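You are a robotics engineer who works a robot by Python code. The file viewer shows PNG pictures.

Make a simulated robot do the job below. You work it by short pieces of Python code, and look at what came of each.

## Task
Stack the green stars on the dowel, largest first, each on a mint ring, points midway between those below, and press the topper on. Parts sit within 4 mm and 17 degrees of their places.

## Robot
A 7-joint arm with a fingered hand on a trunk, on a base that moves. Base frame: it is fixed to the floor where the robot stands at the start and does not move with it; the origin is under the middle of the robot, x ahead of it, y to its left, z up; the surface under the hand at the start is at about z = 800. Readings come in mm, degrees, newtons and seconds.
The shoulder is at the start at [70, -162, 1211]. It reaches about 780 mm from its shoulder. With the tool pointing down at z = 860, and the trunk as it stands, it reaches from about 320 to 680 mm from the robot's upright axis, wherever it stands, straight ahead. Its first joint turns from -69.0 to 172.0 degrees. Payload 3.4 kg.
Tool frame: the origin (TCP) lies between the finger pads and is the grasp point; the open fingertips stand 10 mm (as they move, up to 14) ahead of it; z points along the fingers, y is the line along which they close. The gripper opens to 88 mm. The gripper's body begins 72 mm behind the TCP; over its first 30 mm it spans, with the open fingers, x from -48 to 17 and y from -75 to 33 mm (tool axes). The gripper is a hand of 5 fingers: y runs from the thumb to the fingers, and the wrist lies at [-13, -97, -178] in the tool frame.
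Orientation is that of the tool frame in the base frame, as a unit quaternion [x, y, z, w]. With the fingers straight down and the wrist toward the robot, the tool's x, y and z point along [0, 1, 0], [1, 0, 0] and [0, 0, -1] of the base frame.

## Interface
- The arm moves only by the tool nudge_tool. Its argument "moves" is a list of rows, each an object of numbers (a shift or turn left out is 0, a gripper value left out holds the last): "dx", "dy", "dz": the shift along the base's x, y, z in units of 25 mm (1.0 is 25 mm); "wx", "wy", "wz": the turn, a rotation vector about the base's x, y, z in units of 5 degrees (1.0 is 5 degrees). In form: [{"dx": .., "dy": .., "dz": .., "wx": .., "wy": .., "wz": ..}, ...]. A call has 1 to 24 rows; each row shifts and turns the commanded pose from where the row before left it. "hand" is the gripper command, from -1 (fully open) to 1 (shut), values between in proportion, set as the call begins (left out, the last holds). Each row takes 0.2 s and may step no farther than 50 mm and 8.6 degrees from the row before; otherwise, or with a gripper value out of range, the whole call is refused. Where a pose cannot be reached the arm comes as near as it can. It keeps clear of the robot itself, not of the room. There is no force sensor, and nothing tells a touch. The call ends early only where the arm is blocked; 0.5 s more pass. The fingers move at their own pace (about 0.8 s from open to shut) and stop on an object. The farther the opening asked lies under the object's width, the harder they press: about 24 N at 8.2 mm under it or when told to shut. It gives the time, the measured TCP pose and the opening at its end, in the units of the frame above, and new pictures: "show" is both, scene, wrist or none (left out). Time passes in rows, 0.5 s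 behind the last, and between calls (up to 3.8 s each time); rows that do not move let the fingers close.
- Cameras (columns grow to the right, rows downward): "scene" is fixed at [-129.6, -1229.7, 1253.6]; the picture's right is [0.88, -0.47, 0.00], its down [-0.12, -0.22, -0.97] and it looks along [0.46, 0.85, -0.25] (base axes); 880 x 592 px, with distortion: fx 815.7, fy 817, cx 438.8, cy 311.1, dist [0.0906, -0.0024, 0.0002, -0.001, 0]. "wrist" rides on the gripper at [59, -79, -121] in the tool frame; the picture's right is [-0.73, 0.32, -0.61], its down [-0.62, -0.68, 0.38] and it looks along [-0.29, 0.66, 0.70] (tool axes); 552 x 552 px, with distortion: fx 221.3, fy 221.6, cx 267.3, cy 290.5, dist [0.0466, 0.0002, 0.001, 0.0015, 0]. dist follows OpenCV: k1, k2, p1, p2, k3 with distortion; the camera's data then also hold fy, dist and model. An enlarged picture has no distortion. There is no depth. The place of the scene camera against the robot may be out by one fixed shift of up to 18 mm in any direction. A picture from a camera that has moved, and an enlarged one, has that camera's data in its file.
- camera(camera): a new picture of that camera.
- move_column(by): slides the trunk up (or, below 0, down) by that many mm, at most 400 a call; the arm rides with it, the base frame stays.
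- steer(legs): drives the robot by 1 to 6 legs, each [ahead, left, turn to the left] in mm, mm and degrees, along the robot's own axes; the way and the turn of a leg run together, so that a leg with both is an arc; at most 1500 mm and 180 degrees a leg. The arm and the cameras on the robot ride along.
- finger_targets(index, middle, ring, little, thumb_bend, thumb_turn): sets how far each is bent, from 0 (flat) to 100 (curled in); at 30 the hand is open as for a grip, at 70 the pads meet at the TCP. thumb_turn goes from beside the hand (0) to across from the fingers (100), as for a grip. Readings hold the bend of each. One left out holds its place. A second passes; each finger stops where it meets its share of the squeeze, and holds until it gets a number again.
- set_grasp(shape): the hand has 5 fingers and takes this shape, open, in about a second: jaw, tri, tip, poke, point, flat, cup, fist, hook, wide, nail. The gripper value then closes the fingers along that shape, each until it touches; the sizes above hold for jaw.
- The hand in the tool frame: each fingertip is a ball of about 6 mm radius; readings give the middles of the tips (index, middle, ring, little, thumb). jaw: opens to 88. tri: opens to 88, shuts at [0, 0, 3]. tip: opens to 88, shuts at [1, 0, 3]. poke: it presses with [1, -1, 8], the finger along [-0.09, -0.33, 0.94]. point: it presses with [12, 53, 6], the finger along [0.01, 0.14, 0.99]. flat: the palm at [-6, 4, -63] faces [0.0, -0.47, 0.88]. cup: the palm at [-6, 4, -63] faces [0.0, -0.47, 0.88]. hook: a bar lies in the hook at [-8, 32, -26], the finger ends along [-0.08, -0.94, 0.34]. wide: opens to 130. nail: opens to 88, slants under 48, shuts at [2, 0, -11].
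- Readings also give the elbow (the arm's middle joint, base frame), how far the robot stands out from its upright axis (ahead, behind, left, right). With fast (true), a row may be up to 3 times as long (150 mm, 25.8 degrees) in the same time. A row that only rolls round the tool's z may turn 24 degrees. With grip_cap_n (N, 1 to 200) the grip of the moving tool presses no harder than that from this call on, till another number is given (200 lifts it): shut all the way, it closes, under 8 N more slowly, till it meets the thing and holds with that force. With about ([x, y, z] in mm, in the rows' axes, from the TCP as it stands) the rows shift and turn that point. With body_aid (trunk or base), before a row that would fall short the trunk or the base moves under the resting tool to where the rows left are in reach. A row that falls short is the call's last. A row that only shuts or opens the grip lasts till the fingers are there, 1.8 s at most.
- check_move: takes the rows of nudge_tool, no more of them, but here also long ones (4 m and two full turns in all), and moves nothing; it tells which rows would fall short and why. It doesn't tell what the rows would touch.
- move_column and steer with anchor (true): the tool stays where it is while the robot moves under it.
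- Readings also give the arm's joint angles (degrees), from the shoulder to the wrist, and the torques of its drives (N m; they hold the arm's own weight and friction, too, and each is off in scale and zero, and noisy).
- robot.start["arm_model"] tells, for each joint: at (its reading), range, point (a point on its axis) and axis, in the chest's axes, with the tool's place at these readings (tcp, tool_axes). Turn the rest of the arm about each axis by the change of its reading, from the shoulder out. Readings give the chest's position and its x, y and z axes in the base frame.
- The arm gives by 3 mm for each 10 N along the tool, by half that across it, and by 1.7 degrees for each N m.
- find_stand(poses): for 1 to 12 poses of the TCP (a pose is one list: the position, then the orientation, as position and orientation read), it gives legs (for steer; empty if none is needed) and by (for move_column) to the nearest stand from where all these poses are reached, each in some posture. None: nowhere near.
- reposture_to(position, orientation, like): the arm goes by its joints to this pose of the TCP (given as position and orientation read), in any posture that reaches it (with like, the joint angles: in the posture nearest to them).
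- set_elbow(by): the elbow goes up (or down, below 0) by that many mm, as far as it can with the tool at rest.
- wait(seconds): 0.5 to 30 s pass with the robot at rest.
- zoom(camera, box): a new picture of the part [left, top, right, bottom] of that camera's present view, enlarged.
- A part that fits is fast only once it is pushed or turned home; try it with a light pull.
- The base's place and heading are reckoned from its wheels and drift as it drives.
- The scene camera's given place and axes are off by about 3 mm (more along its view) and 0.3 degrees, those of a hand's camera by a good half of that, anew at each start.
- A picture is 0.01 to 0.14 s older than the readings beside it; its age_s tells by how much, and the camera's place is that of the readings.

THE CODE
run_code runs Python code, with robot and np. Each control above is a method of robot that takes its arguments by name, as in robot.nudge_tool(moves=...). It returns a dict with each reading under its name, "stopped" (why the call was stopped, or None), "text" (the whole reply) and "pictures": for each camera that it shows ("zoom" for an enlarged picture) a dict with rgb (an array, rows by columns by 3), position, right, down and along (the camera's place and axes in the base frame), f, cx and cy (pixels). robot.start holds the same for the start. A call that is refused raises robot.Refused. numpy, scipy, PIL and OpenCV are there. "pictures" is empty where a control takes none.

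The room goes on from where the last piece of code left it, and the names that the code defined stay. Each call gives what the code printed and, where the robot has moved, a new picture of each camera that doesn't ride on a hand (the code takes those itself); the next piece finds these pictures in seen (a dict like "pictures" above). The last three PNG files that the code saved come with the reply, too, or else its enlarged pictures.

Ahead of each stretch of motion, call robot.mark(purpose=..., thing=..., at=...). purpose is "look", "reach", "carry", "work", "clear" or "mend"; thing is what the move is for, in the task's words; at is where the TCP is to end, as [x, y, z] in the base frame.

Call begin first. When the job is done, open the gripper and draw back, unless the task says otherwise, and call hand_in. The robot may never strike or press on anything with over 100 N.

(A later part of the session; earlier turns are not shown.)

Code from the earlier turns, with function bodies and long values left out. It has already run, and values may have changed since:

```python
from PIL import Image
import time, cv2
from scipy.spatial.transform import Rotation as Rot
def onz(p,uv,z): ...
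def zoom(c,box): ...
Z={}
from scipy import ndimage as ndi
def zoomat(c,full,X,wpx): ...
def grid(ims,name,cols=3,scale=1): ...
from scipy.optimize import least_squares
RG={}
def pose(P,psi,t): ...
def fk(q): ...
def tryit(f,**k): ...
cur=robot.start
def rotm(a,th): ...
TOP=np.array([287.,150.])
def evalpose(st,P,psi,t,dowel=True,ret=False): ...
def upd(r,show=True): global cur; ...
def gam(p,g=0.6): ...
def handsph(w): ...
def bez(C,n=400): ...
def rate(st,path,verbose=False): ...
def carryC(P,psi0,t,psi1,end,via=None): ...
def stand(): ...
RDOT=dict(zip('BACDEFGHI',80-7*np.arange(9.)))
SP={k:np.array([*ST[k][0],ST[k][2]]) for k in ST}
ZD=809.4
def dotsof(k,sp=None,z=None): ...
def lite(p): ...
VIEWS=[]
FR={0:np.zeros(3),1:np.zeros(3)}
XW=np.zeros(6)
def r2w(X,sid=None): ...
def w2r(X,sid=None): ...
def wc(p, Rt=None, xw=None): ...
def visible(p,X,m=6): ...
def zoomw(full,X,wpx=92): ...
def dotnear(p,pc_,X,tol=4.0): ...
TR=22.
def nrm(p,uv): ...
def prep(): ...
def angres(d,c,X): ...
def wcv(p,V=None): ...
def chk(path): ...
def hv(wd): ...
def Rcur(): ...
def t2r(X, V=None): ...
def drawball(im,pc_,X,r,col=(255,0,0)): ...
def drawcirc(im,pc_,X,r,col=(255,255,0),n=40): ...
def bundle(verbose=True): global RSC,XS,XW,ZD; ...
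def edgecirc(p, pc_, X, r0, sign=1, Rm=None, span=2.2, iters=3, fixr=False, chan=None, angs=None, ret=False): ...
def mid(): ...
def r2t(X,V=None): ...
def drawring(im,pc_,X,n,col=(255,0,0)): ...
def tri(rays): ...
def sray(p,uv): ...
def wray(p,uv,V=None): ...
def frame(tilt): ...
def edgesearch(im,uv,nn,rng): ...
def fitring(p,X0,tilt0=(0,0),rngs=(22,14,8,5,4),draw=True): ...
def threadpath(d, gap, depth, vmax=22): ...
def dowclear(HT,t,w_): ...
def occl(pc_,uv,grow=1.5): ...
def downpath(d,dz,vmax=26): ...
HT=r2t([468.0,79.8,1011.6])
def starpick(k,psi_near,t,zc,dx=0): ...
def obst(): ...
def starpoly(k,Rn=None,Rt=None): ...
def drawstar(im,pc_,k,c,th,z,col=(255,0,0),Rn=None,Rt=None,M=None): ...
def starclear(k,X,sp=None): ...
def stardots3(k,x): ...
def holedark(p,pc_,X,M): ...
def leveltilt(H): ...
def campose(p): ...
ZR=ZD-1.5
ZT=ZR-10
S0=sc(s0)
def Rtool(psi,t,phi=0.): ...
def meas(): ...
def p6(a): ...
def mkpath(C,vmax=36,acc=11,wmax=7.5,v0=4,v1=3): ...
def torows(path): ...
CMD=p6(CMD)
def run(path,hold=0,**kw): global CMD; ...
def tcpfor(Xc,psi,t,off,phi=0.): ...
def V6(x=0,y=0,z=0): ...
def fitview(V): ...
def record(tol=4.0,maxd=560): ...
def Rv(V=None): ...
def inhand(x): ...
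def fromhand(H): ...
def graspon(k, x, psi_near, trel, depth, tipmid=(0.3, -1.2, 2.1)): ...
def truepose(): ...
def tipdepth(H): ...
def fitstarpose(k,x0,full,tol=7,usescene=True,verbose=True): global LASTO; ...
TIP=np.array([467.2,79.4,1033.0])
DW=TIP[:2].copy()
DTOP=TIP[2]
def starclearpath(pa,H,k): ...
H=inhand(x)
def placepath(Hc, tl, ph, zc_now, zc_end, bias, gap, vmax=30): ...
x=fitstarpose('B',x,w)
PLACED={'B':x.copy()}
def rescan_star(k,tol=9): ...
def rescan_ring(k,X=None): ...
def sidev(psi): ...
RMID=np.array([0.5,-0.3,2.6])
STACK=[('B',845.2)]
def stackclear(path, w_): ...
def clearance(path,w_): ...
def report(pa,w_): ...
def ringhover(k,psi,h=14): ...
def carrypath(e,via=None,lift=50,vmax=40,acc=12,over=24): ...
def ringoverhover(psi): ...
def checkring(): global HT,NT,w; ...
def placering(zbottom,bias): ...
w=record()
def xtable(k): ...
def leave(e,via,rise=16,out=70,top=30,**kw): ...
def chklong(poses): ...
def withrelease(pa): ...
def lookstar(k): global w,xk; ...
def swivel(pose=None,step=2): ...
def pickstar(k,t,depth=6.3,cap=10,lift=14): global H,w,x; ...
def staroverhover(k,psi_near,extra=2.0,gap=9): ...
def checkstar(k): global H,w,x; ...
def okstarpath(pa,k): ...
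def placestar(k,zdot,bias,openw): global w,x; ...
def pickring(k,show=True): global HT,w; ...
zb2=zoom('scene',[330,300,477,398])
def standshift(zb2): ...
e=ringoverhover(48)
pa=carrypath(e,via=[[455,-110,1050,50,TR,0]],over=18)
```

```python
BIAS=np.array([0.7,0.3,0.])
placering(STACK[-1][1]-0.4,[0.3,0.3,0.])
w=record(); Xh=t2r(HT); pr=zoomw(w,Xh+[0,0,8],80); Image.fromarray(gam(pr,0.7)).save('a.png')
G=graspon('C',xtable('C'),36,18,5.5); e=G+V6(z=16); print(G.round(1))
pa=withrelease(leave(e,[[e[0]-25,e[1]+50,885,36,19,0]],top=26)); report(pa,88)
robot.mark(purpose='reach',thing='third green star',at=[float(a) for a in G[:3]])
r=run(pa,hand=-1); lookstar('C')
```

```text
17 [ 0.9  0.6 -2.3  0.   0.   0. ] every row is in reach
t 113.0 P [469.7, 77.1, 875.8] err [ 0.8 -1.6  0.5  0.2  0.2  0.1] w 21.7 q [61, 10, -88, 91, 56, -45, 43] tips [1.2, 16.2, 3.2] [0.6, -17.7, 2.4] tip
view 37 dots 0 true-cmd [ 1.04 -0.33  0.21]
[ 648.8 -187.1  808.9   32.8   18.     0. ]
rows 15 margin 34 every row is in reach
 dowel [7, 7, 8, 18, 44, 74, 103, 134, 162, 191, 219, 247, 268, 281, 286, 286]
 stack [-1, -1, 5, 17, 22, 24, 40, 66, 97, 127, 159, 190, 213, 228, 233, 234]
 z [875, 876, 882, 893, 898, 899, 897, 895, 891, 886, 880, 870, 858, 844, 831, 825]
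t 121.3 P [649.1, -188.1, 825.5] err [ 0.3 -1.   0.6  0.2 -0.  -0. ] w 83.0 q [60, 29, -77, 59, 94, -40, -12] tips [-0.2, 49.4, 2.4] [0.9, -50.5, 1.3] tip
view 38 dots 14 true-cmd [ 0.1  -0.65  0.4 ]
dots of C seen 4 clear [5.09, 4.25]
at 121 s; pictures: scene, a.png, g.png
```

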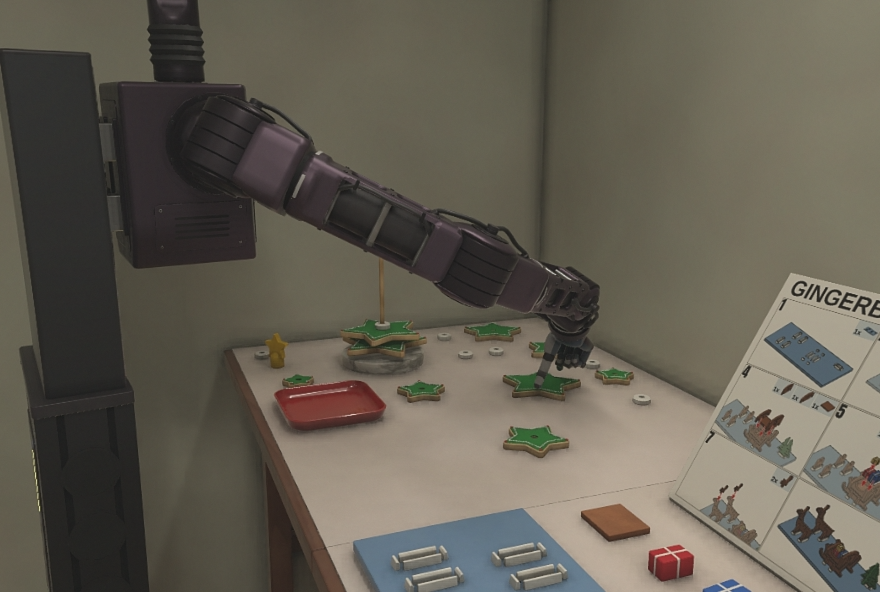

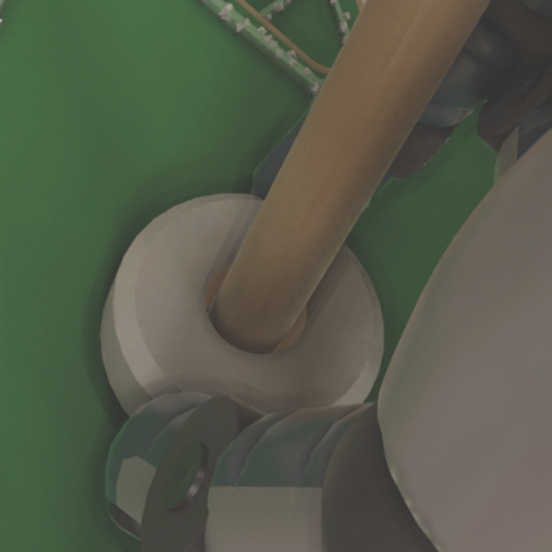

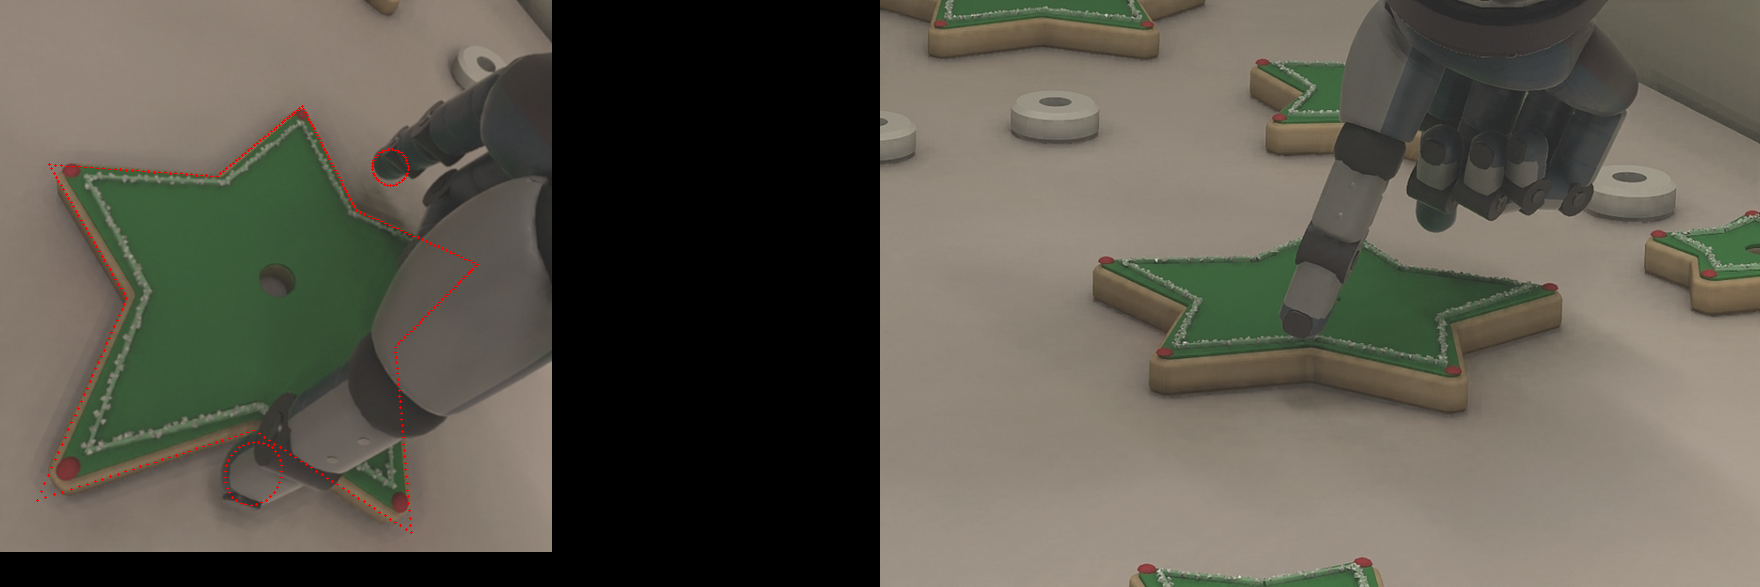

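```python
pickstar('C',18,lift=0)
e=staroverhover('C',36,extra=5); print(e.round(1))
pa=carrypath(e,vmax=38,acc=10,over=26); report(pa,77); okstarpath(pa,'C')
```

```text
shift [ -0.66   0.32 -17.3   -0.18   0.05   0.18]
t 122.7 P [649.1, -186.2, 808.1] err [ 1.   0.5  0.5  0.2 -0.1 -0.2] w 83.2 q [58, 27, -76, 54, 95, -39, -16] tips [-0.2, 49.4, 2.4] [0.9, -50.5, 1.3] tip
t 123.7 P [649.0, -186.4, 809.0] err [ 0.9  0.3  1.4  0.1 -0.2 -0.3] w 77.1 q [58, 27, -76, 55, 95, -39, -16] tips [0.3, 41.2, 4.1] [0.2, -46.3, 3.5] tip
view 39 dots 10 true-cmd [ 1.08 -0.24  1.04]
star C [ 639.06 -175.23  812.95    0.11    0.07   51.6 ] [('w0', 0.09), ('w1', 0.1), ('s1', 0.38), ('s2', 0.49), ('w3', 0.09), ('s3', 0.23), ('s4', 0.3), ('h5', 0.17)]
[15.94 -2.09  0.65] [17.77  0.24] depth [7.88, 7.7]
[ 476.5   67.8 1047.9   33.6   22.8   -0.2]
rows 17 margin 34 every row is in reach
 dowel [286, 285, 282, 274, 260, 245, 232, 222, 202, 178, 151, 124, 95, 71, 55, 44, 38, 34]
 stack [227, 230, 228, 220, 208, 198, 190, 185, 184, 188, 194, 199, 199, 198, 196, 189, 177, 171]
 z [808, 816, 833, 857, 888, 919, 948, 977, 1004, 1030, 1052, 1068, 1075, 1075, 1072, 1065, 1054, 1048]
 least height over tip 29.6
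at 124 s; pictures: scene, g.png
```

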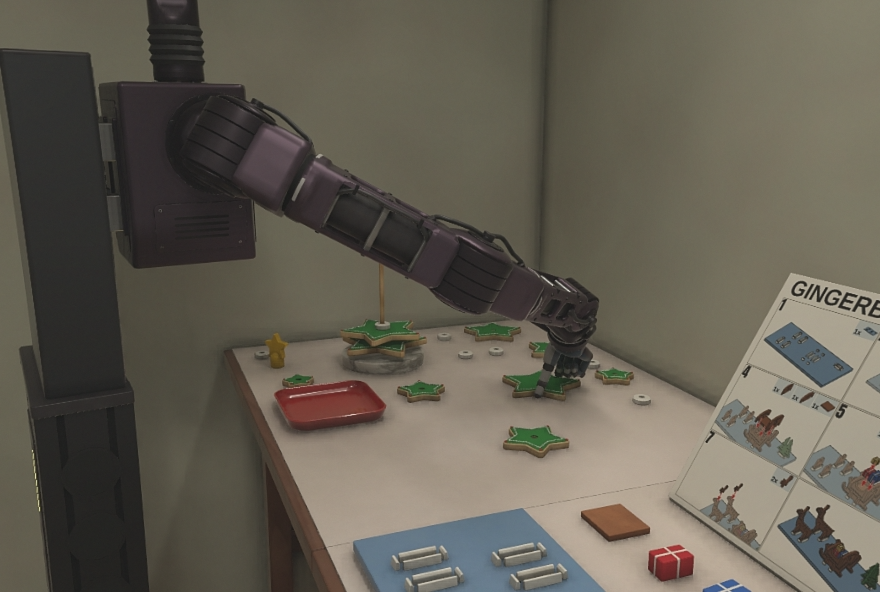

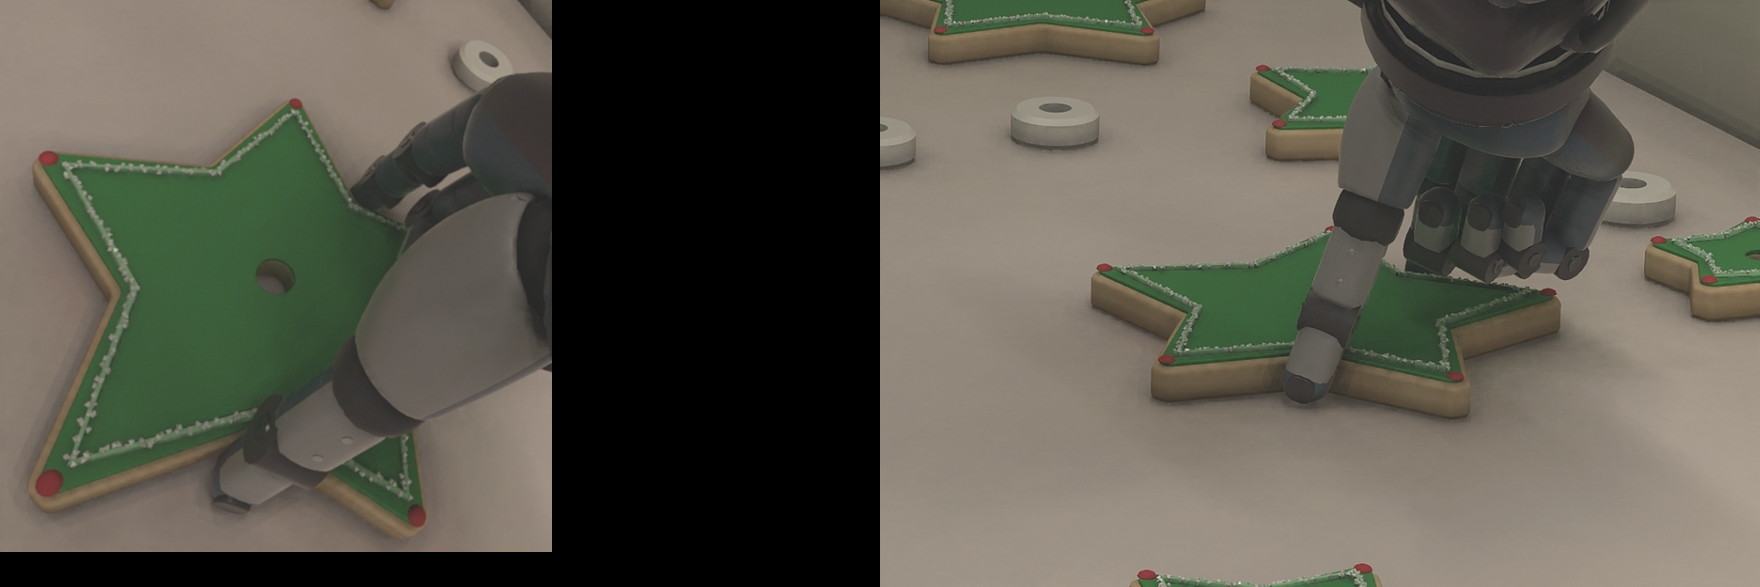

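```python
PLACED['A'][5]+=1.5   # aim between the measured turn and the nominal one
e=staroverhover('C',36,extra=4); pa=carrypath(e,vmax=38,acc=10,over=26); assert okstarpath(pa,'C')
robot.mark(purpose='carry',thing='third green star',at=[float(e[0]),float(e[1]),882.])
r=run(pa); checkstar('C')
```

```text
least height over tip 29.6
t 127.5 P [477.2, 67.8, 1048.6] err [ 0.3 -0.2  0.4  0.2  0.1 -0. ] w 76.4 q [84, 13, -84, 108, 61, -62, 71] tips [0.0, 39.7, 3.9] [-0.9, -45.3, 1.8] tip
view 40 dots 3 true-cmd [0.8  0.95 0.3 ]
star C [ 467.25   79.02 1051.86    0.52   -1.15   54.77] [('w0', 0.1), ('w1', 0.1), ('s1', 0.3), ('s2', 0.27), ('w3', 0.08), ('s3', 0.46), ('s4', 0.87), ('h5', 0.21)]
[14.48 -2.7   2.13] level at [21.96 -0.79] depth [7.64, 4.86] off tip [ 0.18 -0.32 12.66]
at 128 s; pictures: scene, g.png
```

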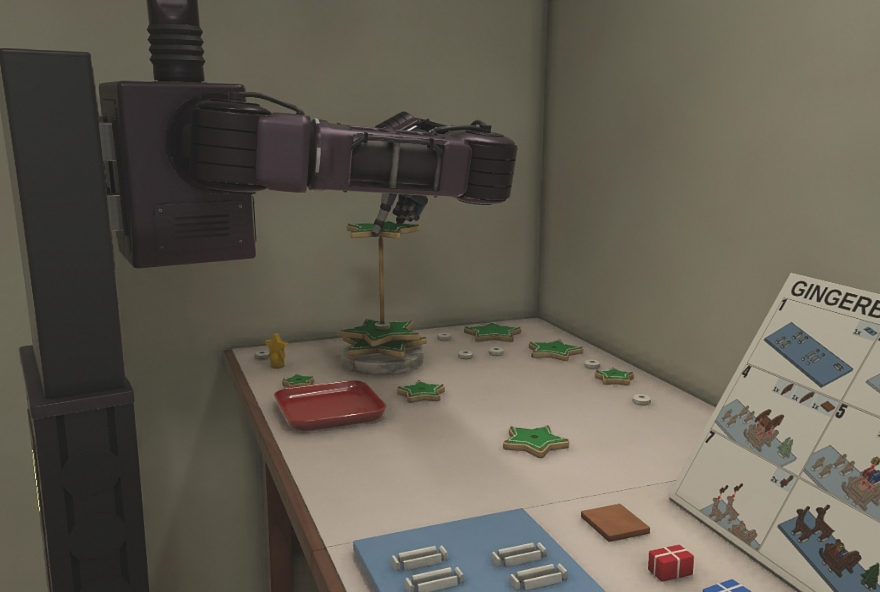

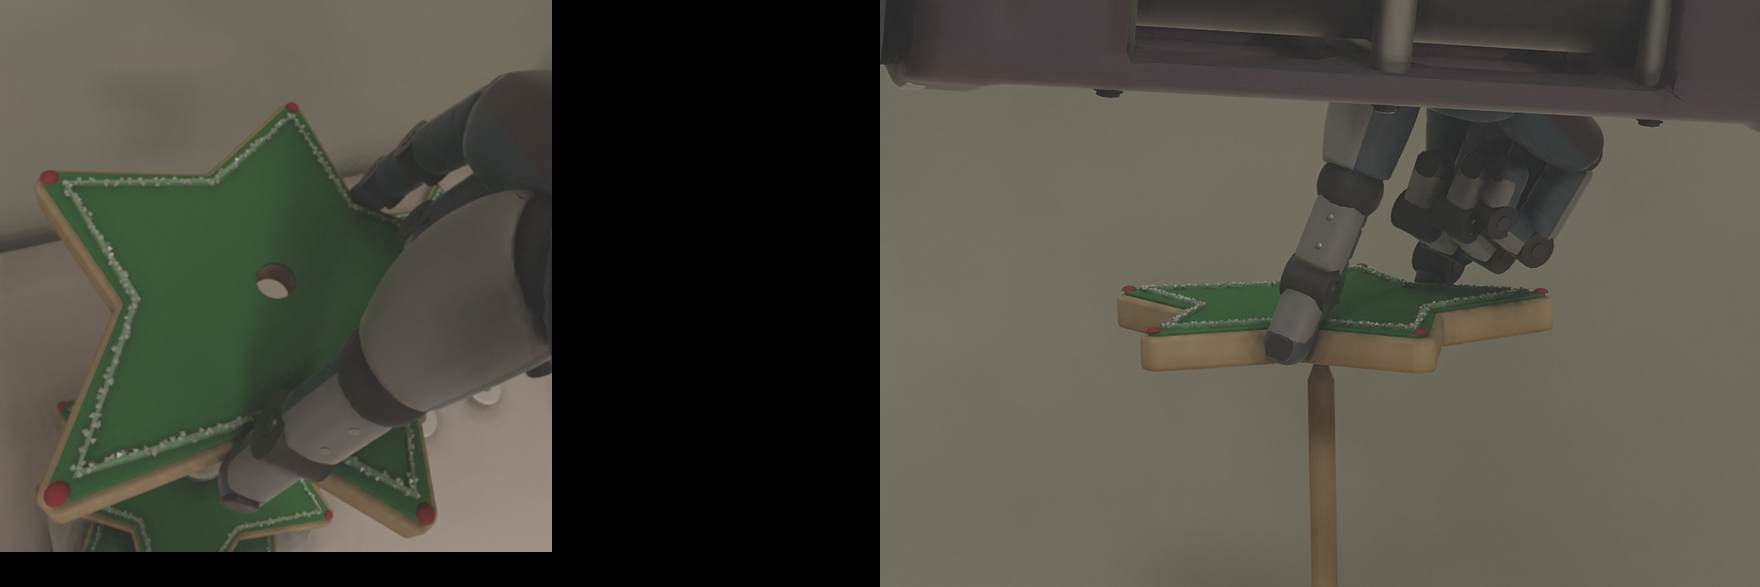

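```python
placestar('C',887.3,[0.7,0.5,0.1],88)
def evalstand2(st):
    out={}
    for k in 'DEFGHI':
        ys=[y for y in (SP[k][2]-18+72*np.arange(-3,3)) if -70<y<135]
        v=[min(evalpose(st,(*(SP[k][:2]+sidev(y)[:2]*11),z),y,18) for z in (808,850)) for y in ys]; out[k]=(max(v),ys[int(np.argmax(v))])
    for k,c in [(k,RG[k]) for k in('r3','r4','r2','r5','r6','r1')]+[('top',TOP)]:
        ys=np.arange(-40,101,20); v=[min(evalpose(st,(*c,z),y,22) for z in (808,850)) for y in ys]; out[k]=(max(v),ys[int(np.argmax(v))])
    for y in (0,36,72,108): out[f'd{y}']=(min(evalpose(st,(*(DW+sidev(y)[:2]*8),z),y,22,False) for z in (905,980,1070)),y)
    return out
first=True
for s3 in [(80,-20,12),(80,-20,20),(80,-20,28),(80,-60,20),(80,-60,30),(50,-20,25),(50,-50,32)]:
    for z in (1100,1150,1211,1270):
        e_=evalstand2((*s3,z))
        if first: print(' '*22,' '.join(f'{k:>7}' for k in e_)); first=False
        print(f'{str((*s3,z)):22}',' '.join(f'{v[0]:3.0f}/{v[1]:<3.0f}' for v in e_.values()))
```

```text
16 [-0.   0.8 -1.8  0.   0.2  1. ] every row is in reach
t 130.9 P [478.0, 71.1, 884.1] err [ 1.2  2.3  0.4  0.1 -0.2 -0. ] w 76.3 q [66, 12, -94, 97, 43, -48, 69] tips [0.0, 38.4, 3.5] [0.4, -46.0, 1.8] tip
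view 41 dots 3 true-cmd [ 1.66  1.27 -0.28]
star C [467.4   80.23 887.02  -0.39  -0.15  54.  ] [('w0', 0.12), ('w1', 0.13), ('s1', 0.1), ('s2', 0.15), ('w3', 0.1), ('s3', 0.31), ('h5', 0.22)]
t 136.1 P [479.3, 68.4, 884.7] err [ 2.5 -0.4  1.   0.1 -0.2 -0. ] w 76.4 q [66, 12, -94, 97, 43, -48, 69] tips [-0.2, 49.2, 1.9] [-0.7, -50.4, 1.1] tip
view 42 dots 3 true-cmd [1.48 0.33 1.2 ]
star C [467.4   79.25 887.5    0.18  -0.02  53.72] [('w0', 0.13), ('s0', 0.75), ('w1', 0.12), ('s1', 0.56), ('s2', 0.37), ('w3', 0.13), ('s3', 0.3), ('h5', 0.2)]
turn from the one below 36.0 pitch 21.29
                             D       E       F       G       H       I      r3      r4      r2      r5      r6      r1     top      d0     d36     d72    d108
(80, -20, 12, 1100)     23/-29  20/24  -99/-60  17/124  29/-34  21/132  41/60   42/40   44/40   36/-20  23/0    26/80   21/100   4/0    17/36   31/72   13/108
(80, -20, 12, 1150)     23/-29  20/-48   0/84   19/124  32/-34  21/132  42/60   44/40   41/40   38/-20  28/-20  29/80   21/80    3/0    16/36   37/72   19/108
(80, -20, 12, 1211)     -0/-29  21/-48  11/-60  24/52   35/-34  21/132  42/60   44/20   34/40   30/-40  33/-20  33/80   33/80    3/0    16/36   38/72   24/108
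(80, -20, 12, 1270)    -99/-29 -99/-48  30/12   29/52   17/-34  21/132  44/40   45/0    31/20    4/-40  26/-40  33/80   42/80    4/0    17/36   39/72   26/108
(80, -20, 20, 1100)     21/-29  32/24  -99/-60  15/124  18/-34  15/132  30/60   32/60   46/40   27/0    19/-20  22/80   19/100 -99/0     9/36   28/72   15/108
(80, -20, 20, 1150)     23/-29  23/24  -99/-60  19/52   21/-34  21/132  31/60   33/40   48/40   32/0    25/-20  26/80   21/100 -99/0     8/36   29/72   19/108
(80, -20, 20, 1211)     24/-29  23/-48   2/84   24/52   28/-34  21/132  35/60   38/40   44/40   35/-20  31/-20  31/80   27/80  -99/0     8/36   28/72   24/108
(80, -20, 20, 1270)    -99/-29  14/-48  19/-60  29/52   28/-34  21/132  39/40   43/20   33/20   22/-40  32/-40  37/80   42/80  -99/0     9/36   28/72   25/108
(80, -20, 28, 1100)     29/43   26/24  -99/-60   3/124  12/-34   7/132  23/80   24/60   38/60   22/0    18/-20  15/80   12/100 -99/0     2/36   17/72   15/108
(80, -20, 28, 1150)     20/-29  30/24  -99/-60   7/124  17/-34  14/132  25/80   27/40   40/60   27/0    24/-20  22/80   20/100 -99/0     1/36   18/72   19/108
(80, -20, 28, 1211)     23/-29  21/-48 -99/-60  26/52   25/-34  21/132  30/20   32/20   41/40   32/0    30/-20  29/80   21/100 -99/0     1/36   18/72   22/108
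(80, -20, 28, 1270)     18/-29  27/-48   5/-60  31/52   33/-34  21/132  36/20   38/20   38/40   31/-40  36/-40  34/80   36/80  -99/0     2/36   18/72   27/108
(80, -60, 20, 1100)     21/-29  31/24  -99/-60  19/124  23/-34  21/132  35/60   36/40   45/40   30/20   20/0    25/60   20/100   5/0    15/36   32/72   16/108
(80, -60, 20, 1150)     23/-29  21/24  -99/-60  21/124  25/-34  21/132  36/60   37/40   46/40   34/0    24/-20  27/80   24/80    4/0    14/36   35/72   21/108
(80, -60, 20, 1211)      3/-29  23/-48   7/-60  25/52   28/-34  21/132  40/60   41/40   36/40   36/-20  31/-20  32/80   36/80    4/0    15/36   35/72   26/108
(80, -60, 20, 1270)    -99/-29 -99/-48  18/12   31/52   30/-34  21/132  43/40   43/0    32/20   19/-40  34/-40  33/80   42/80    5/0    15/36   35/72   25/108
(80, -60, 30, 1100)     25/43   27/24  -99/-60   7/124  11/-34  13/132  26/80   26/60   42/60   23/20   18/-20  19/80   18/100 -99/0     5/36   22/72   17/108
(80, -60, 30, 1150)     20/-29  31/24  -99/-60  14/52   16/-34  20/132  28/80   28/40   44/60   27/0    23/-20  23/80   20/100 -99/0     5/36   22/72   21/108
(80, -60, 30, 1211)     24/-29  21/-48 -99/-60  26/52   22/-34  21/132  32/80   33/40   44/40   34/0    30/-20  29/80   27/80  -99/0     5/36   23/72   24/108
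(80, -60, 30, 1270)     -1/-29  23/-48  13/-60  34/52   30/-34  21/132  37/40   40/20   35/20   31/-40  34/-20  34/80   43/80  -99/0     6/36   23/72   28/108
(50, -20, 25, 1100)     22/-29  20/24  -99/-60  12/124  17/-34  18/132  25/60   28/60   42/40   27/0    20/-20  24/80   21/100 -99/0    14/36   22/72   11/108
(50, -20, 25, 1150)     24/-29  22/-48 -99/-60  20/52   22/-34  21/132  28/60   30/40   43/40   29/-20  25/-20  29/80   21/100 -99/0    13/36   23/72   16/108
(50, -20, 25, 1211)     16/-29  26/-48   2/84   24/52   29/-34  21/132  33/40   35/20   38/40   31/-40  30/-40  33/80   28/80  -99/0    13/36   23/72   20/108
(50, -20, 25, 1270)    -99/-29 -99/-48  20/-60  29/52   14/-34  21/132  38/20   39/0    31/20    5/-40  20/-40  38/80   43/80  -99/0    14/36   23/72   22/108
(50, -50, 32, 1100)     21/-29  29/24  -99/-60   5/124  13/-34  17/132  25/80   25/60   40/60   23/0    18/-20  24/80   20/100 -99/0    11/36   18/72   12/108
(50, -50, 32, 1150)     23/-29  20/-48 -99/-60   8/124  18/-34  21/132  29/80   29/60   38/40   28/0    24/-20  27/80   21/100 -99/0    11/36   18/72   17/108
(50, -50, 32, 1211)     20/-29  24/-48 -99/-60  27/52   25/-34  21/132  31/40   33/20   41/40   33/-20  30/-20  31/80   28/80  -99/0    11/36   19/72   19/108
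(50, -50, 32, 1270)    -99/-29   6/-48   9/-60  32/52   24/-34  21/132  37/20   40/20   32/20   17/-40  30/-40  37/80   43/80  -99/0    12/36   19/72   25/108
at 138 s; pictures: scene, g.png
```

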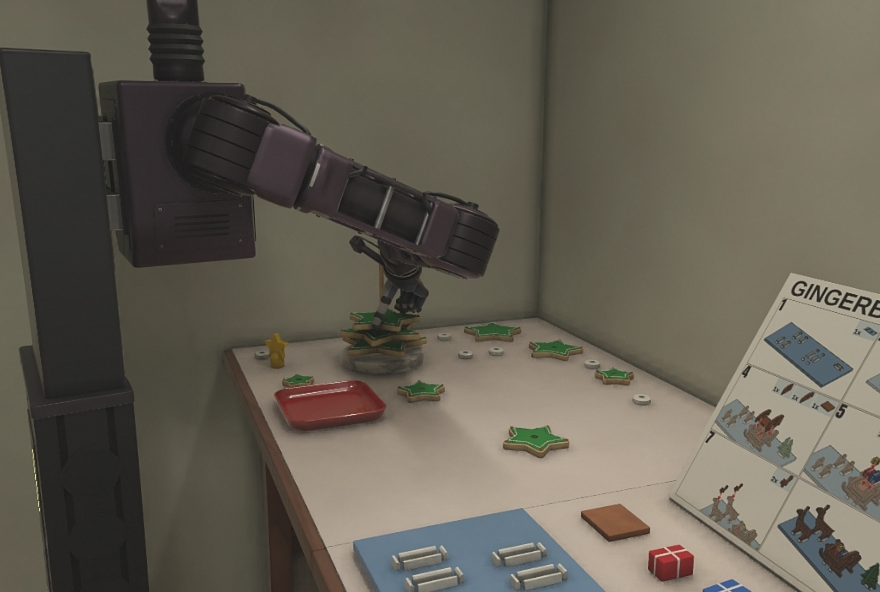

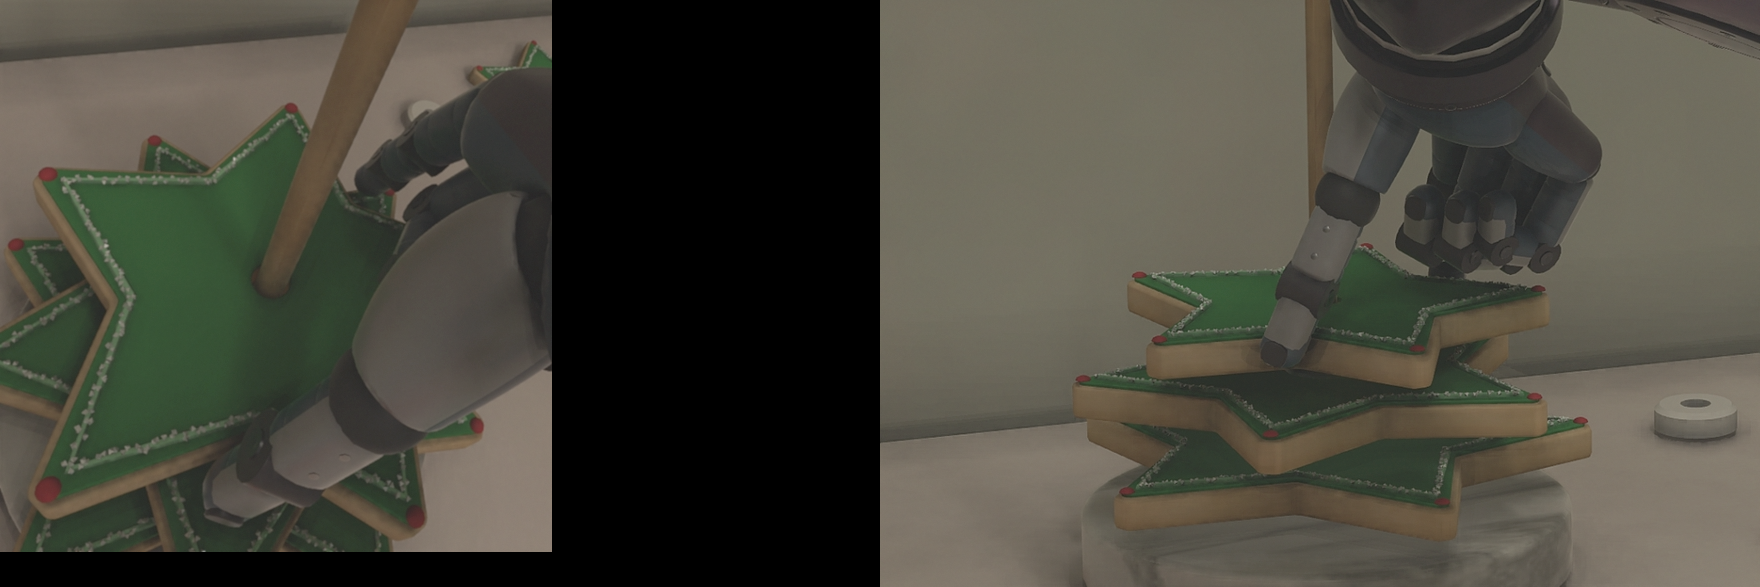

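```python
e=ringhover('r3',45,h=70); sv=sidev(CMD[3])
C=[CMD,CMD+V6(z=14),CMD+V6(*(sv*14+[0,0,24])),CMD+V6(*(sv*55+[25,10,30])),e+V6(-10,-5,22),e]
pa=mkpath(C,v0=1); report(pa,88)
print(tryit(robot.find_stand,poses=[pose((734,131,808),-29,18),pose((770,-26,808),-48,18)])['text'])
robot.mark(purpose='reach',thing='mint ring',at=[float(a) for a in (e-V6(z=70))[:3]])
r=run(pa); w=record()
r=upd(robot.steer(legs=[[38,85,17]],anchor=True)); print(r['text'])
```

```text
rows 9 margin 28 every row is in reach
 dowel [20, 20, 28, 47, 60, 72, 87, 99, 104, 105]
 stack [-6, -6, 4, 11, 14, 25, 42, 53, 57, 58]
 z [884, 889, 902, 909, 910, 907, 902, 893, 885, 879]
legs: [[150.0, 75.0, 0.0]]
by: -200.0
t 142.3 P [616.0, 29.6, 881.4] err [-0.2 -0.8  2.  -0.2  0.3 -0.1] w 76.4 q [69, 5, -87, 53, 95, -41, 0] tips [-0.2, 49.2, 1.9] [-0.7, -50.4, 1.1] tip
view 43 dots 4 true-cmd [ 0.91 -0.05  1.16]
stopped: None | P [617.0, 35.6, 880.5] w 76.4 q [67.6, 48.4, -90.5, 89.5, 88.5, -31.9, 13.9] elb [458.9, -292.0, 1123.0] t 146.0
time: 146.0
position: [617.0, 35.6, 880.5]
orientation: [0.371, 0.909, 0.073, -0.176]
gripper_width: 76.4
shape: tip
bend: [32.0, 93.0, 95.0, 97.0, 34.0, 97.0]
fingertips: [[-0.2, 49.2, 1.9], [-7.3, -3.1, -39.9], [-21.0, -6.3, -46.2], [-31.4, -7.0, -52.0], [-0.7, -50.4, 1.1]]
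joint angles: [67.6, 48.4, -90.5, 89.5, 88.5, -31.9, 13.9]
joint torques: [13.15, 2.03, 5.45, 1.6, 0.02, 0.45, 0.21]
elbow: [458.9, -292.0, 1123.0]
trunk travel left (down, up): [-698.0, 242.0]
robot x, y, heading: [81.8, -18.3, 17.5]
stands out: [582.0, 261.0, 261.0, 440.0]
chest position: [81.6, -19.1, 1212.3]
chest axes: [[0.954, 0.2999, -0.0007], [-0.2999, 0.954, 0.002], [0.0013, -0.0017, 1.0]]
at 146 s; pictures: scene, 1555_zoom.png, 1556_zoom.png, 1557_zoom.png
```

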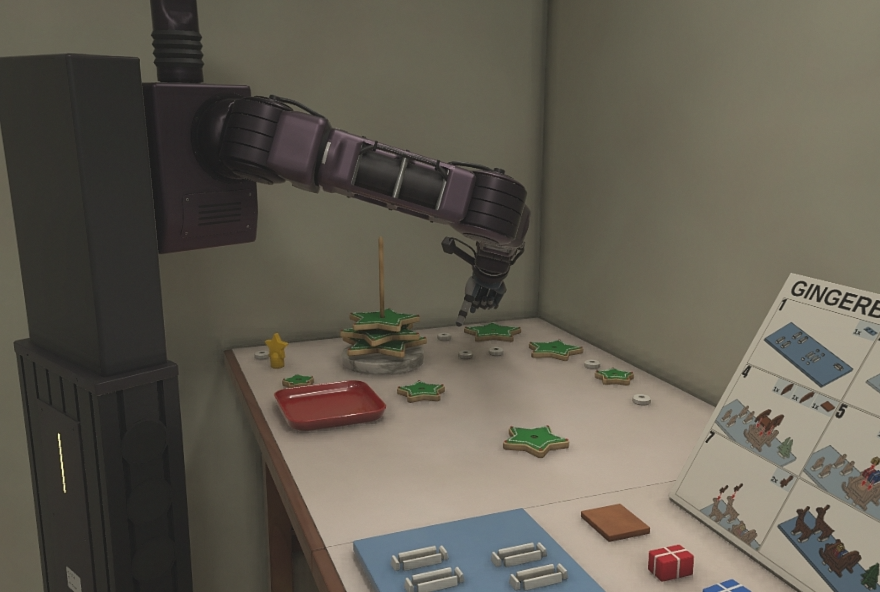

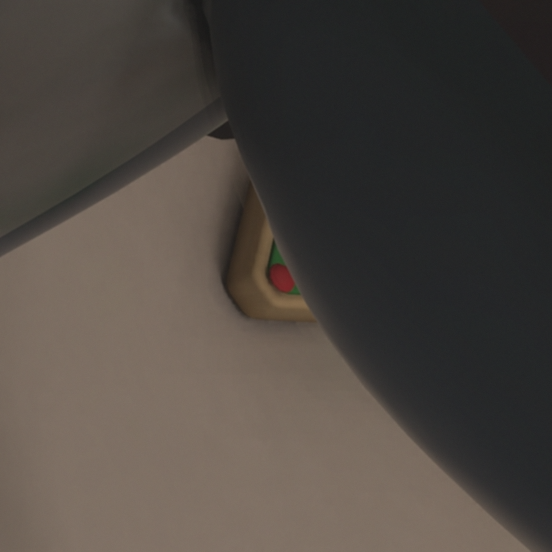

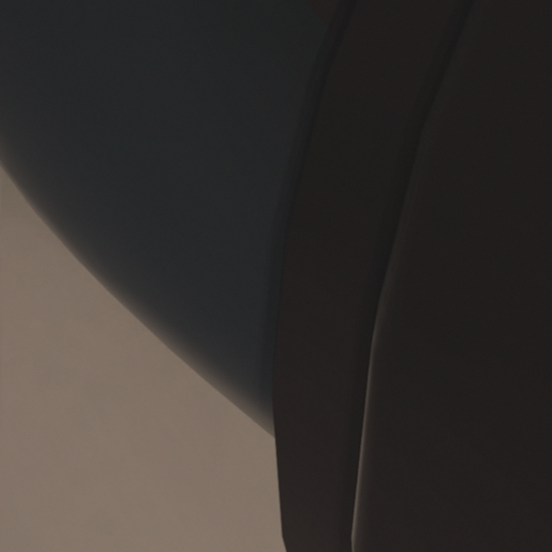

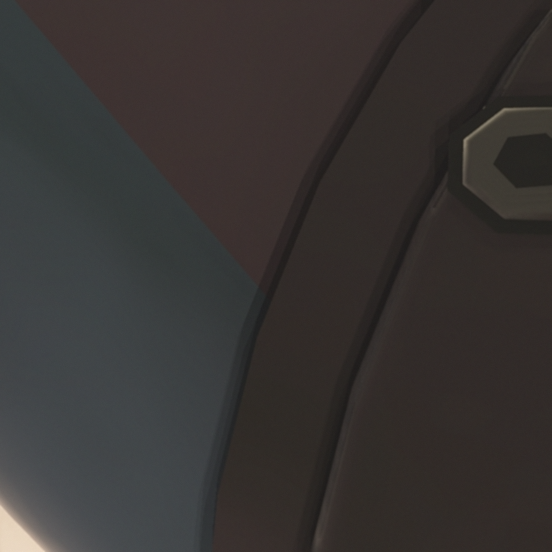

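```python
TIPw=r2w(TIP); PLACEDw={k:v[5]+FR[1][2] for k,v in PLACED.items()}
standid=2; FR[2]=FR[1].copy(); CMD=meas()-V6(0.5,0.2,0.5); CMD[4:]=[TR,0]; print(CMD)
w=record(tol=9)
for p,uv,(k,j) in VIEWS[-1]['obs']: print(k,j,(onz(wc(p),uv,ZD)-w2r(dotsof(k)[j])).round(1)[:2],end='; ')
for k in('r2','r3','r4'):
    X=w2r([*RG[k],ZR]); p=zoomw(w,X,92); print(k,(edgecirc(p,wc(p),X,5.15,span=5)[0]-X).round(1))
Image.fromarray(gam(w,0.8)).save('w.png')
```

```text
[616.5         35.4        880.          45.57165839  22.           0.        ]
view 44 dots 4 true-cmd [ 1.36 -2.91  0.15]
D 0 [-0.5  4. ]; D 1 [-0.3  3.8]; D 2 [-0.5  4.1]; E 2 [0.5 4.3]; r2 [0.2 4.5 0. ]
r3 [0.7 4.5 0. ]
r4 [-0.3  4.1  0. ]
at 149 s; pictures: w.png
```

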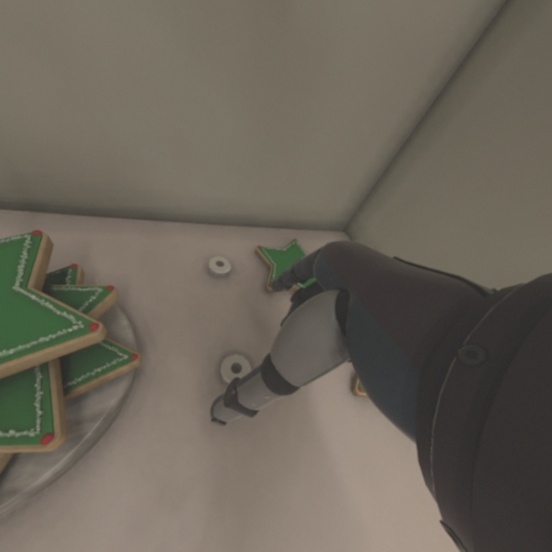

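```python
def fitframe(sid):
    VV=[V for V in VIEWS if V['sid']==sid and V['obs']]; nv=len(VV)
    pre=[(np.array([nrm(p,uv) for p,uv,_ in V['obs']]),np.array(V['obs'][0][0]['position']),np.array([V.setdefault('X',{}).setdefault(key,dotsof(key[0])[key[1]]) for _,_,key in V['obs']]),Rot.from_rotvec(np.radians(V['R']@XW[3:])).as_matrix(),np.r_[(V['Pread']-V['P'])*0.5,0,0,0]) for V in VV]
    def f(x):
        f_=x[:3]; Mz=rotm([0,0,1],np.radians(f_[2])); out=[(f_-FR[sid-1])/[6,6,0.6]]
        for V,(d,c0,X,Mw,n0),n in zip(VV,pre,x[3:].reshape(nv,6)):
            Mn=Rot.from_rotvec(np.radians(n[3:])).as_matrix(); c=V['P']+Mn@(c0+V['R']@XW[:3]-V['P'])+n[:3]
            out+=[angres(d@(Mn@Mw).T,c,(X-[465+f_[0],84+f_[1],0])@Mz+[465,84,0]).ravel()/8e-4,(n-n0)/[.55,.55,.55,.12,.12,.12]]
        return np.concatenate(out)
    o=least_squares(f,np.r_[FR[sid],np.zeros(6*nv)],loss='soft_l1',f_scale=2.5,ftol=1e-6)
    FR[sid]=o.x[:3].copy()
    for V,n in zip(VV,o.x[3:].reshape(nv,6)): V['n']=n.copy()
    sd=np.sqrt(np.diag(np.linalg.inv(o.jac.T@o.jac)))[:3]
    global TIP,DW
    TIP=w2r(TIPw); DW=TIP[:2].copy()
    for k in PLACEDw: PLACED[k][5]=PLACEDw[k]-FR[sid][2]
    print('frame',FR[sid].round(2),'+-',sd.round(2),'TIP',TIP.round(2))
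fitframe(2)
e=ringhover('r3',CMD[3]); pa=mkpath([CMD,e+V6(z=25),e]); print(chk(pa))
robot.mark(purpose='reach',thing='mint ring',at=[float(a) for a in (e-V6(z=14))[:3]])
r=run(pa,hand=hv(44)); pickring('r3'); fitframe(2)
```

```text
frame [ 0.11 -1.1  -0.05] +- [0.63 0.87 0.16] TIP [ 466.78   82.56 1033.  ]
every row is in reach
t 152.1 P [617.0, 32.8, 824.6] err [ 1.  -1.2  1.2 -0.1 -0.2 -0. ] w 42.9 q [60, 45, -89, 81, 92, -28, 5] tips [0.0, 28.4, 3.5] [-0.2, -28.9, 3.1] tip
view 45 dots 4 true-cmd [1.02 0.47 0.65]
ring r3 [615.06  35.4  811.03] vs scene [0.32 0.63 0.  ] 5.17 1.0
shift [ -0.7    0.16 -14.25]
t 153.0 P [615.4, 34.3, 810.8] err [ 0.1  0.2  1.6  0.  -0.  -0.1] w 41.8 q [59, 44, -89, 79, 92, -27, 3] tips [-0.6, 27.0, 4.3] [-0.2, -28.5, 2.8] tip
t 154.4 P [615.3, 34.0, 810.6] err [ 0.  -0.1  1.4 -0.1 -0.1  0. ] w 22.0 q [59, 44, -89, 79, 93, -27, 3] tips [-0.1, 13.8, 3.8] [-0.2, -20.3, 3.4] tip
view 46 dots 4 true-cmd [0.84 0.51 1.12]
held [613.17  33.15 811.58] [-0.005 -0.013  1.   ] 0.97 tool [ 1.43 -3.13 -0.78] tips under top [4.8, 4.52]
frame [ 0.21 -0.82 -0.09] +- [0.39 0.56 0.1 ] TIP [ 466.68   82.28 1033.  ]
at 154 s; pictures: scene, g.png
```

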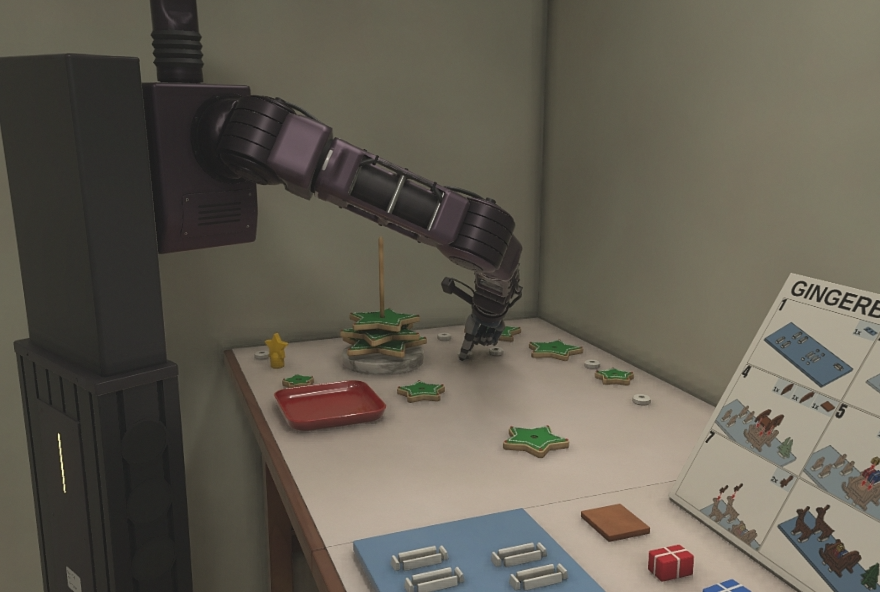

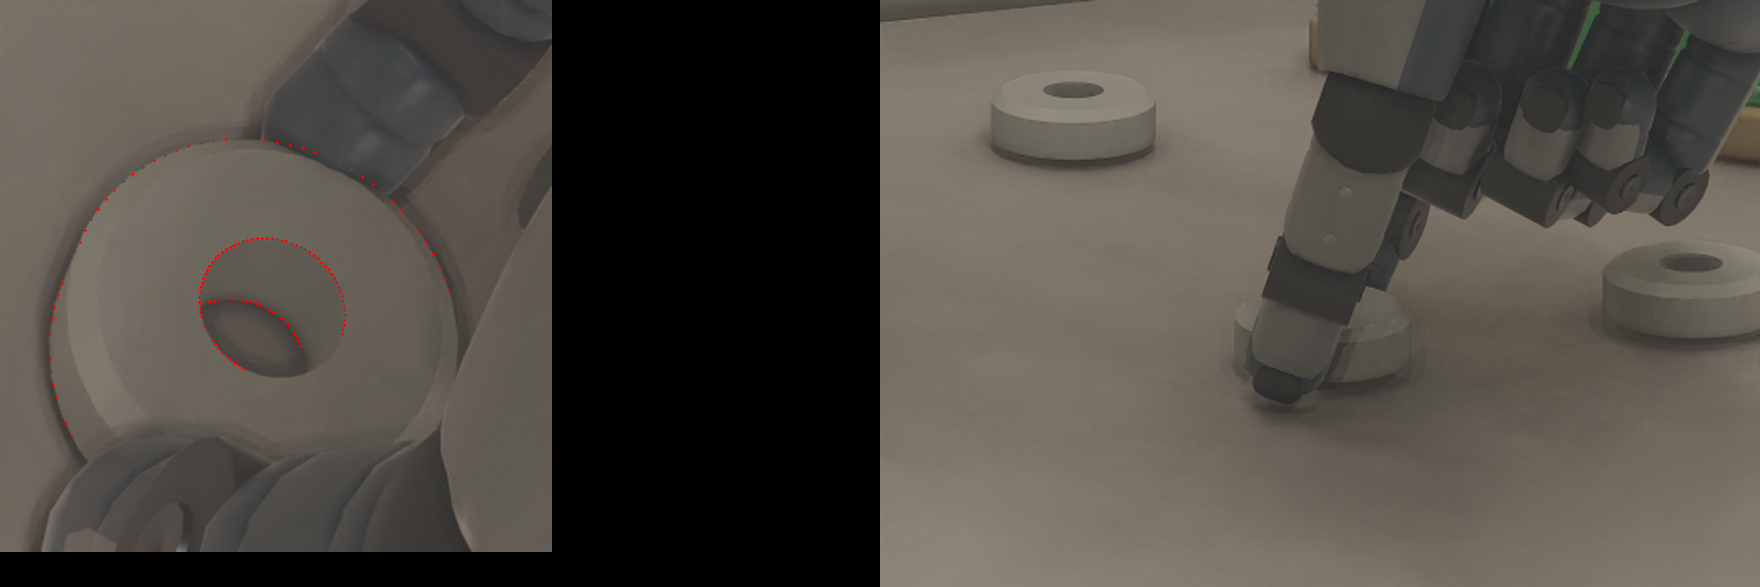

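```python
psi=62.; e0=ringoverhover(psi); sv=sidev(psi); e=e0+V6(*(sv*24))+V6(z=3)
C=[CMD,CMD+V6(z=60),[585,40,1030,56,TR,0],e+V6(*(sv*45))+V6(z=6),e]
pa=mkpath(C,vmax=40,acc=12); report(pa,23)
robot.mark(purpose='carry',thing='mint ring',at=[float(e0[0]),float(e0[1]),897.])
r=run(pa); checkring()
pt=zoomw(w,TIP,40); im=gam(pt,0.7).copy(); drawcirc(im,wcv(pt),TIP,2.1,(255,0,0)); drawcirc(im,wcv(pt),TIP-[0,0,5.2],4,(255,0,0)); Image.fromarray(im).save('a.png')
```

```text
rows 12 margin 28 every row is in reach
 dowel [105, 105, 105, 104, 103, 109, 111, 98, 78, 56, 38, 27, 21]
 stack [58, 58, 57, 57, 64, 73, 93, 119, 141, 153, 156, 156, 155]
 z [809, 818, 838, 867, 904, 941, 976, 1010, 1038, 1051, 1054, 1053, 1053]
t 157.3 P [489.8, 73.7, 1053.5] err [ 0.2  0.7  0.8 -0.2 -0.3 -0.3] w 21.5 q [87, 52, -85, 121, 91, -51, 31] tips [-0.5, 14.9, 2.7] [0.8, -20.6, 3.7] tip
view 47 dots 7 true-cmd [0.88 1.67 1.25]
ring [ 488.12   73.3  1054.93] off tip [21.42 -8.98 16.93] [ 0.006 -0.     1.   ] 0.96 tool [ 1.64 -2.29 -0.37] was [ 1.43 -3.13 -0.78]
at 157 s; pictures: scene, g.png, a.png
```

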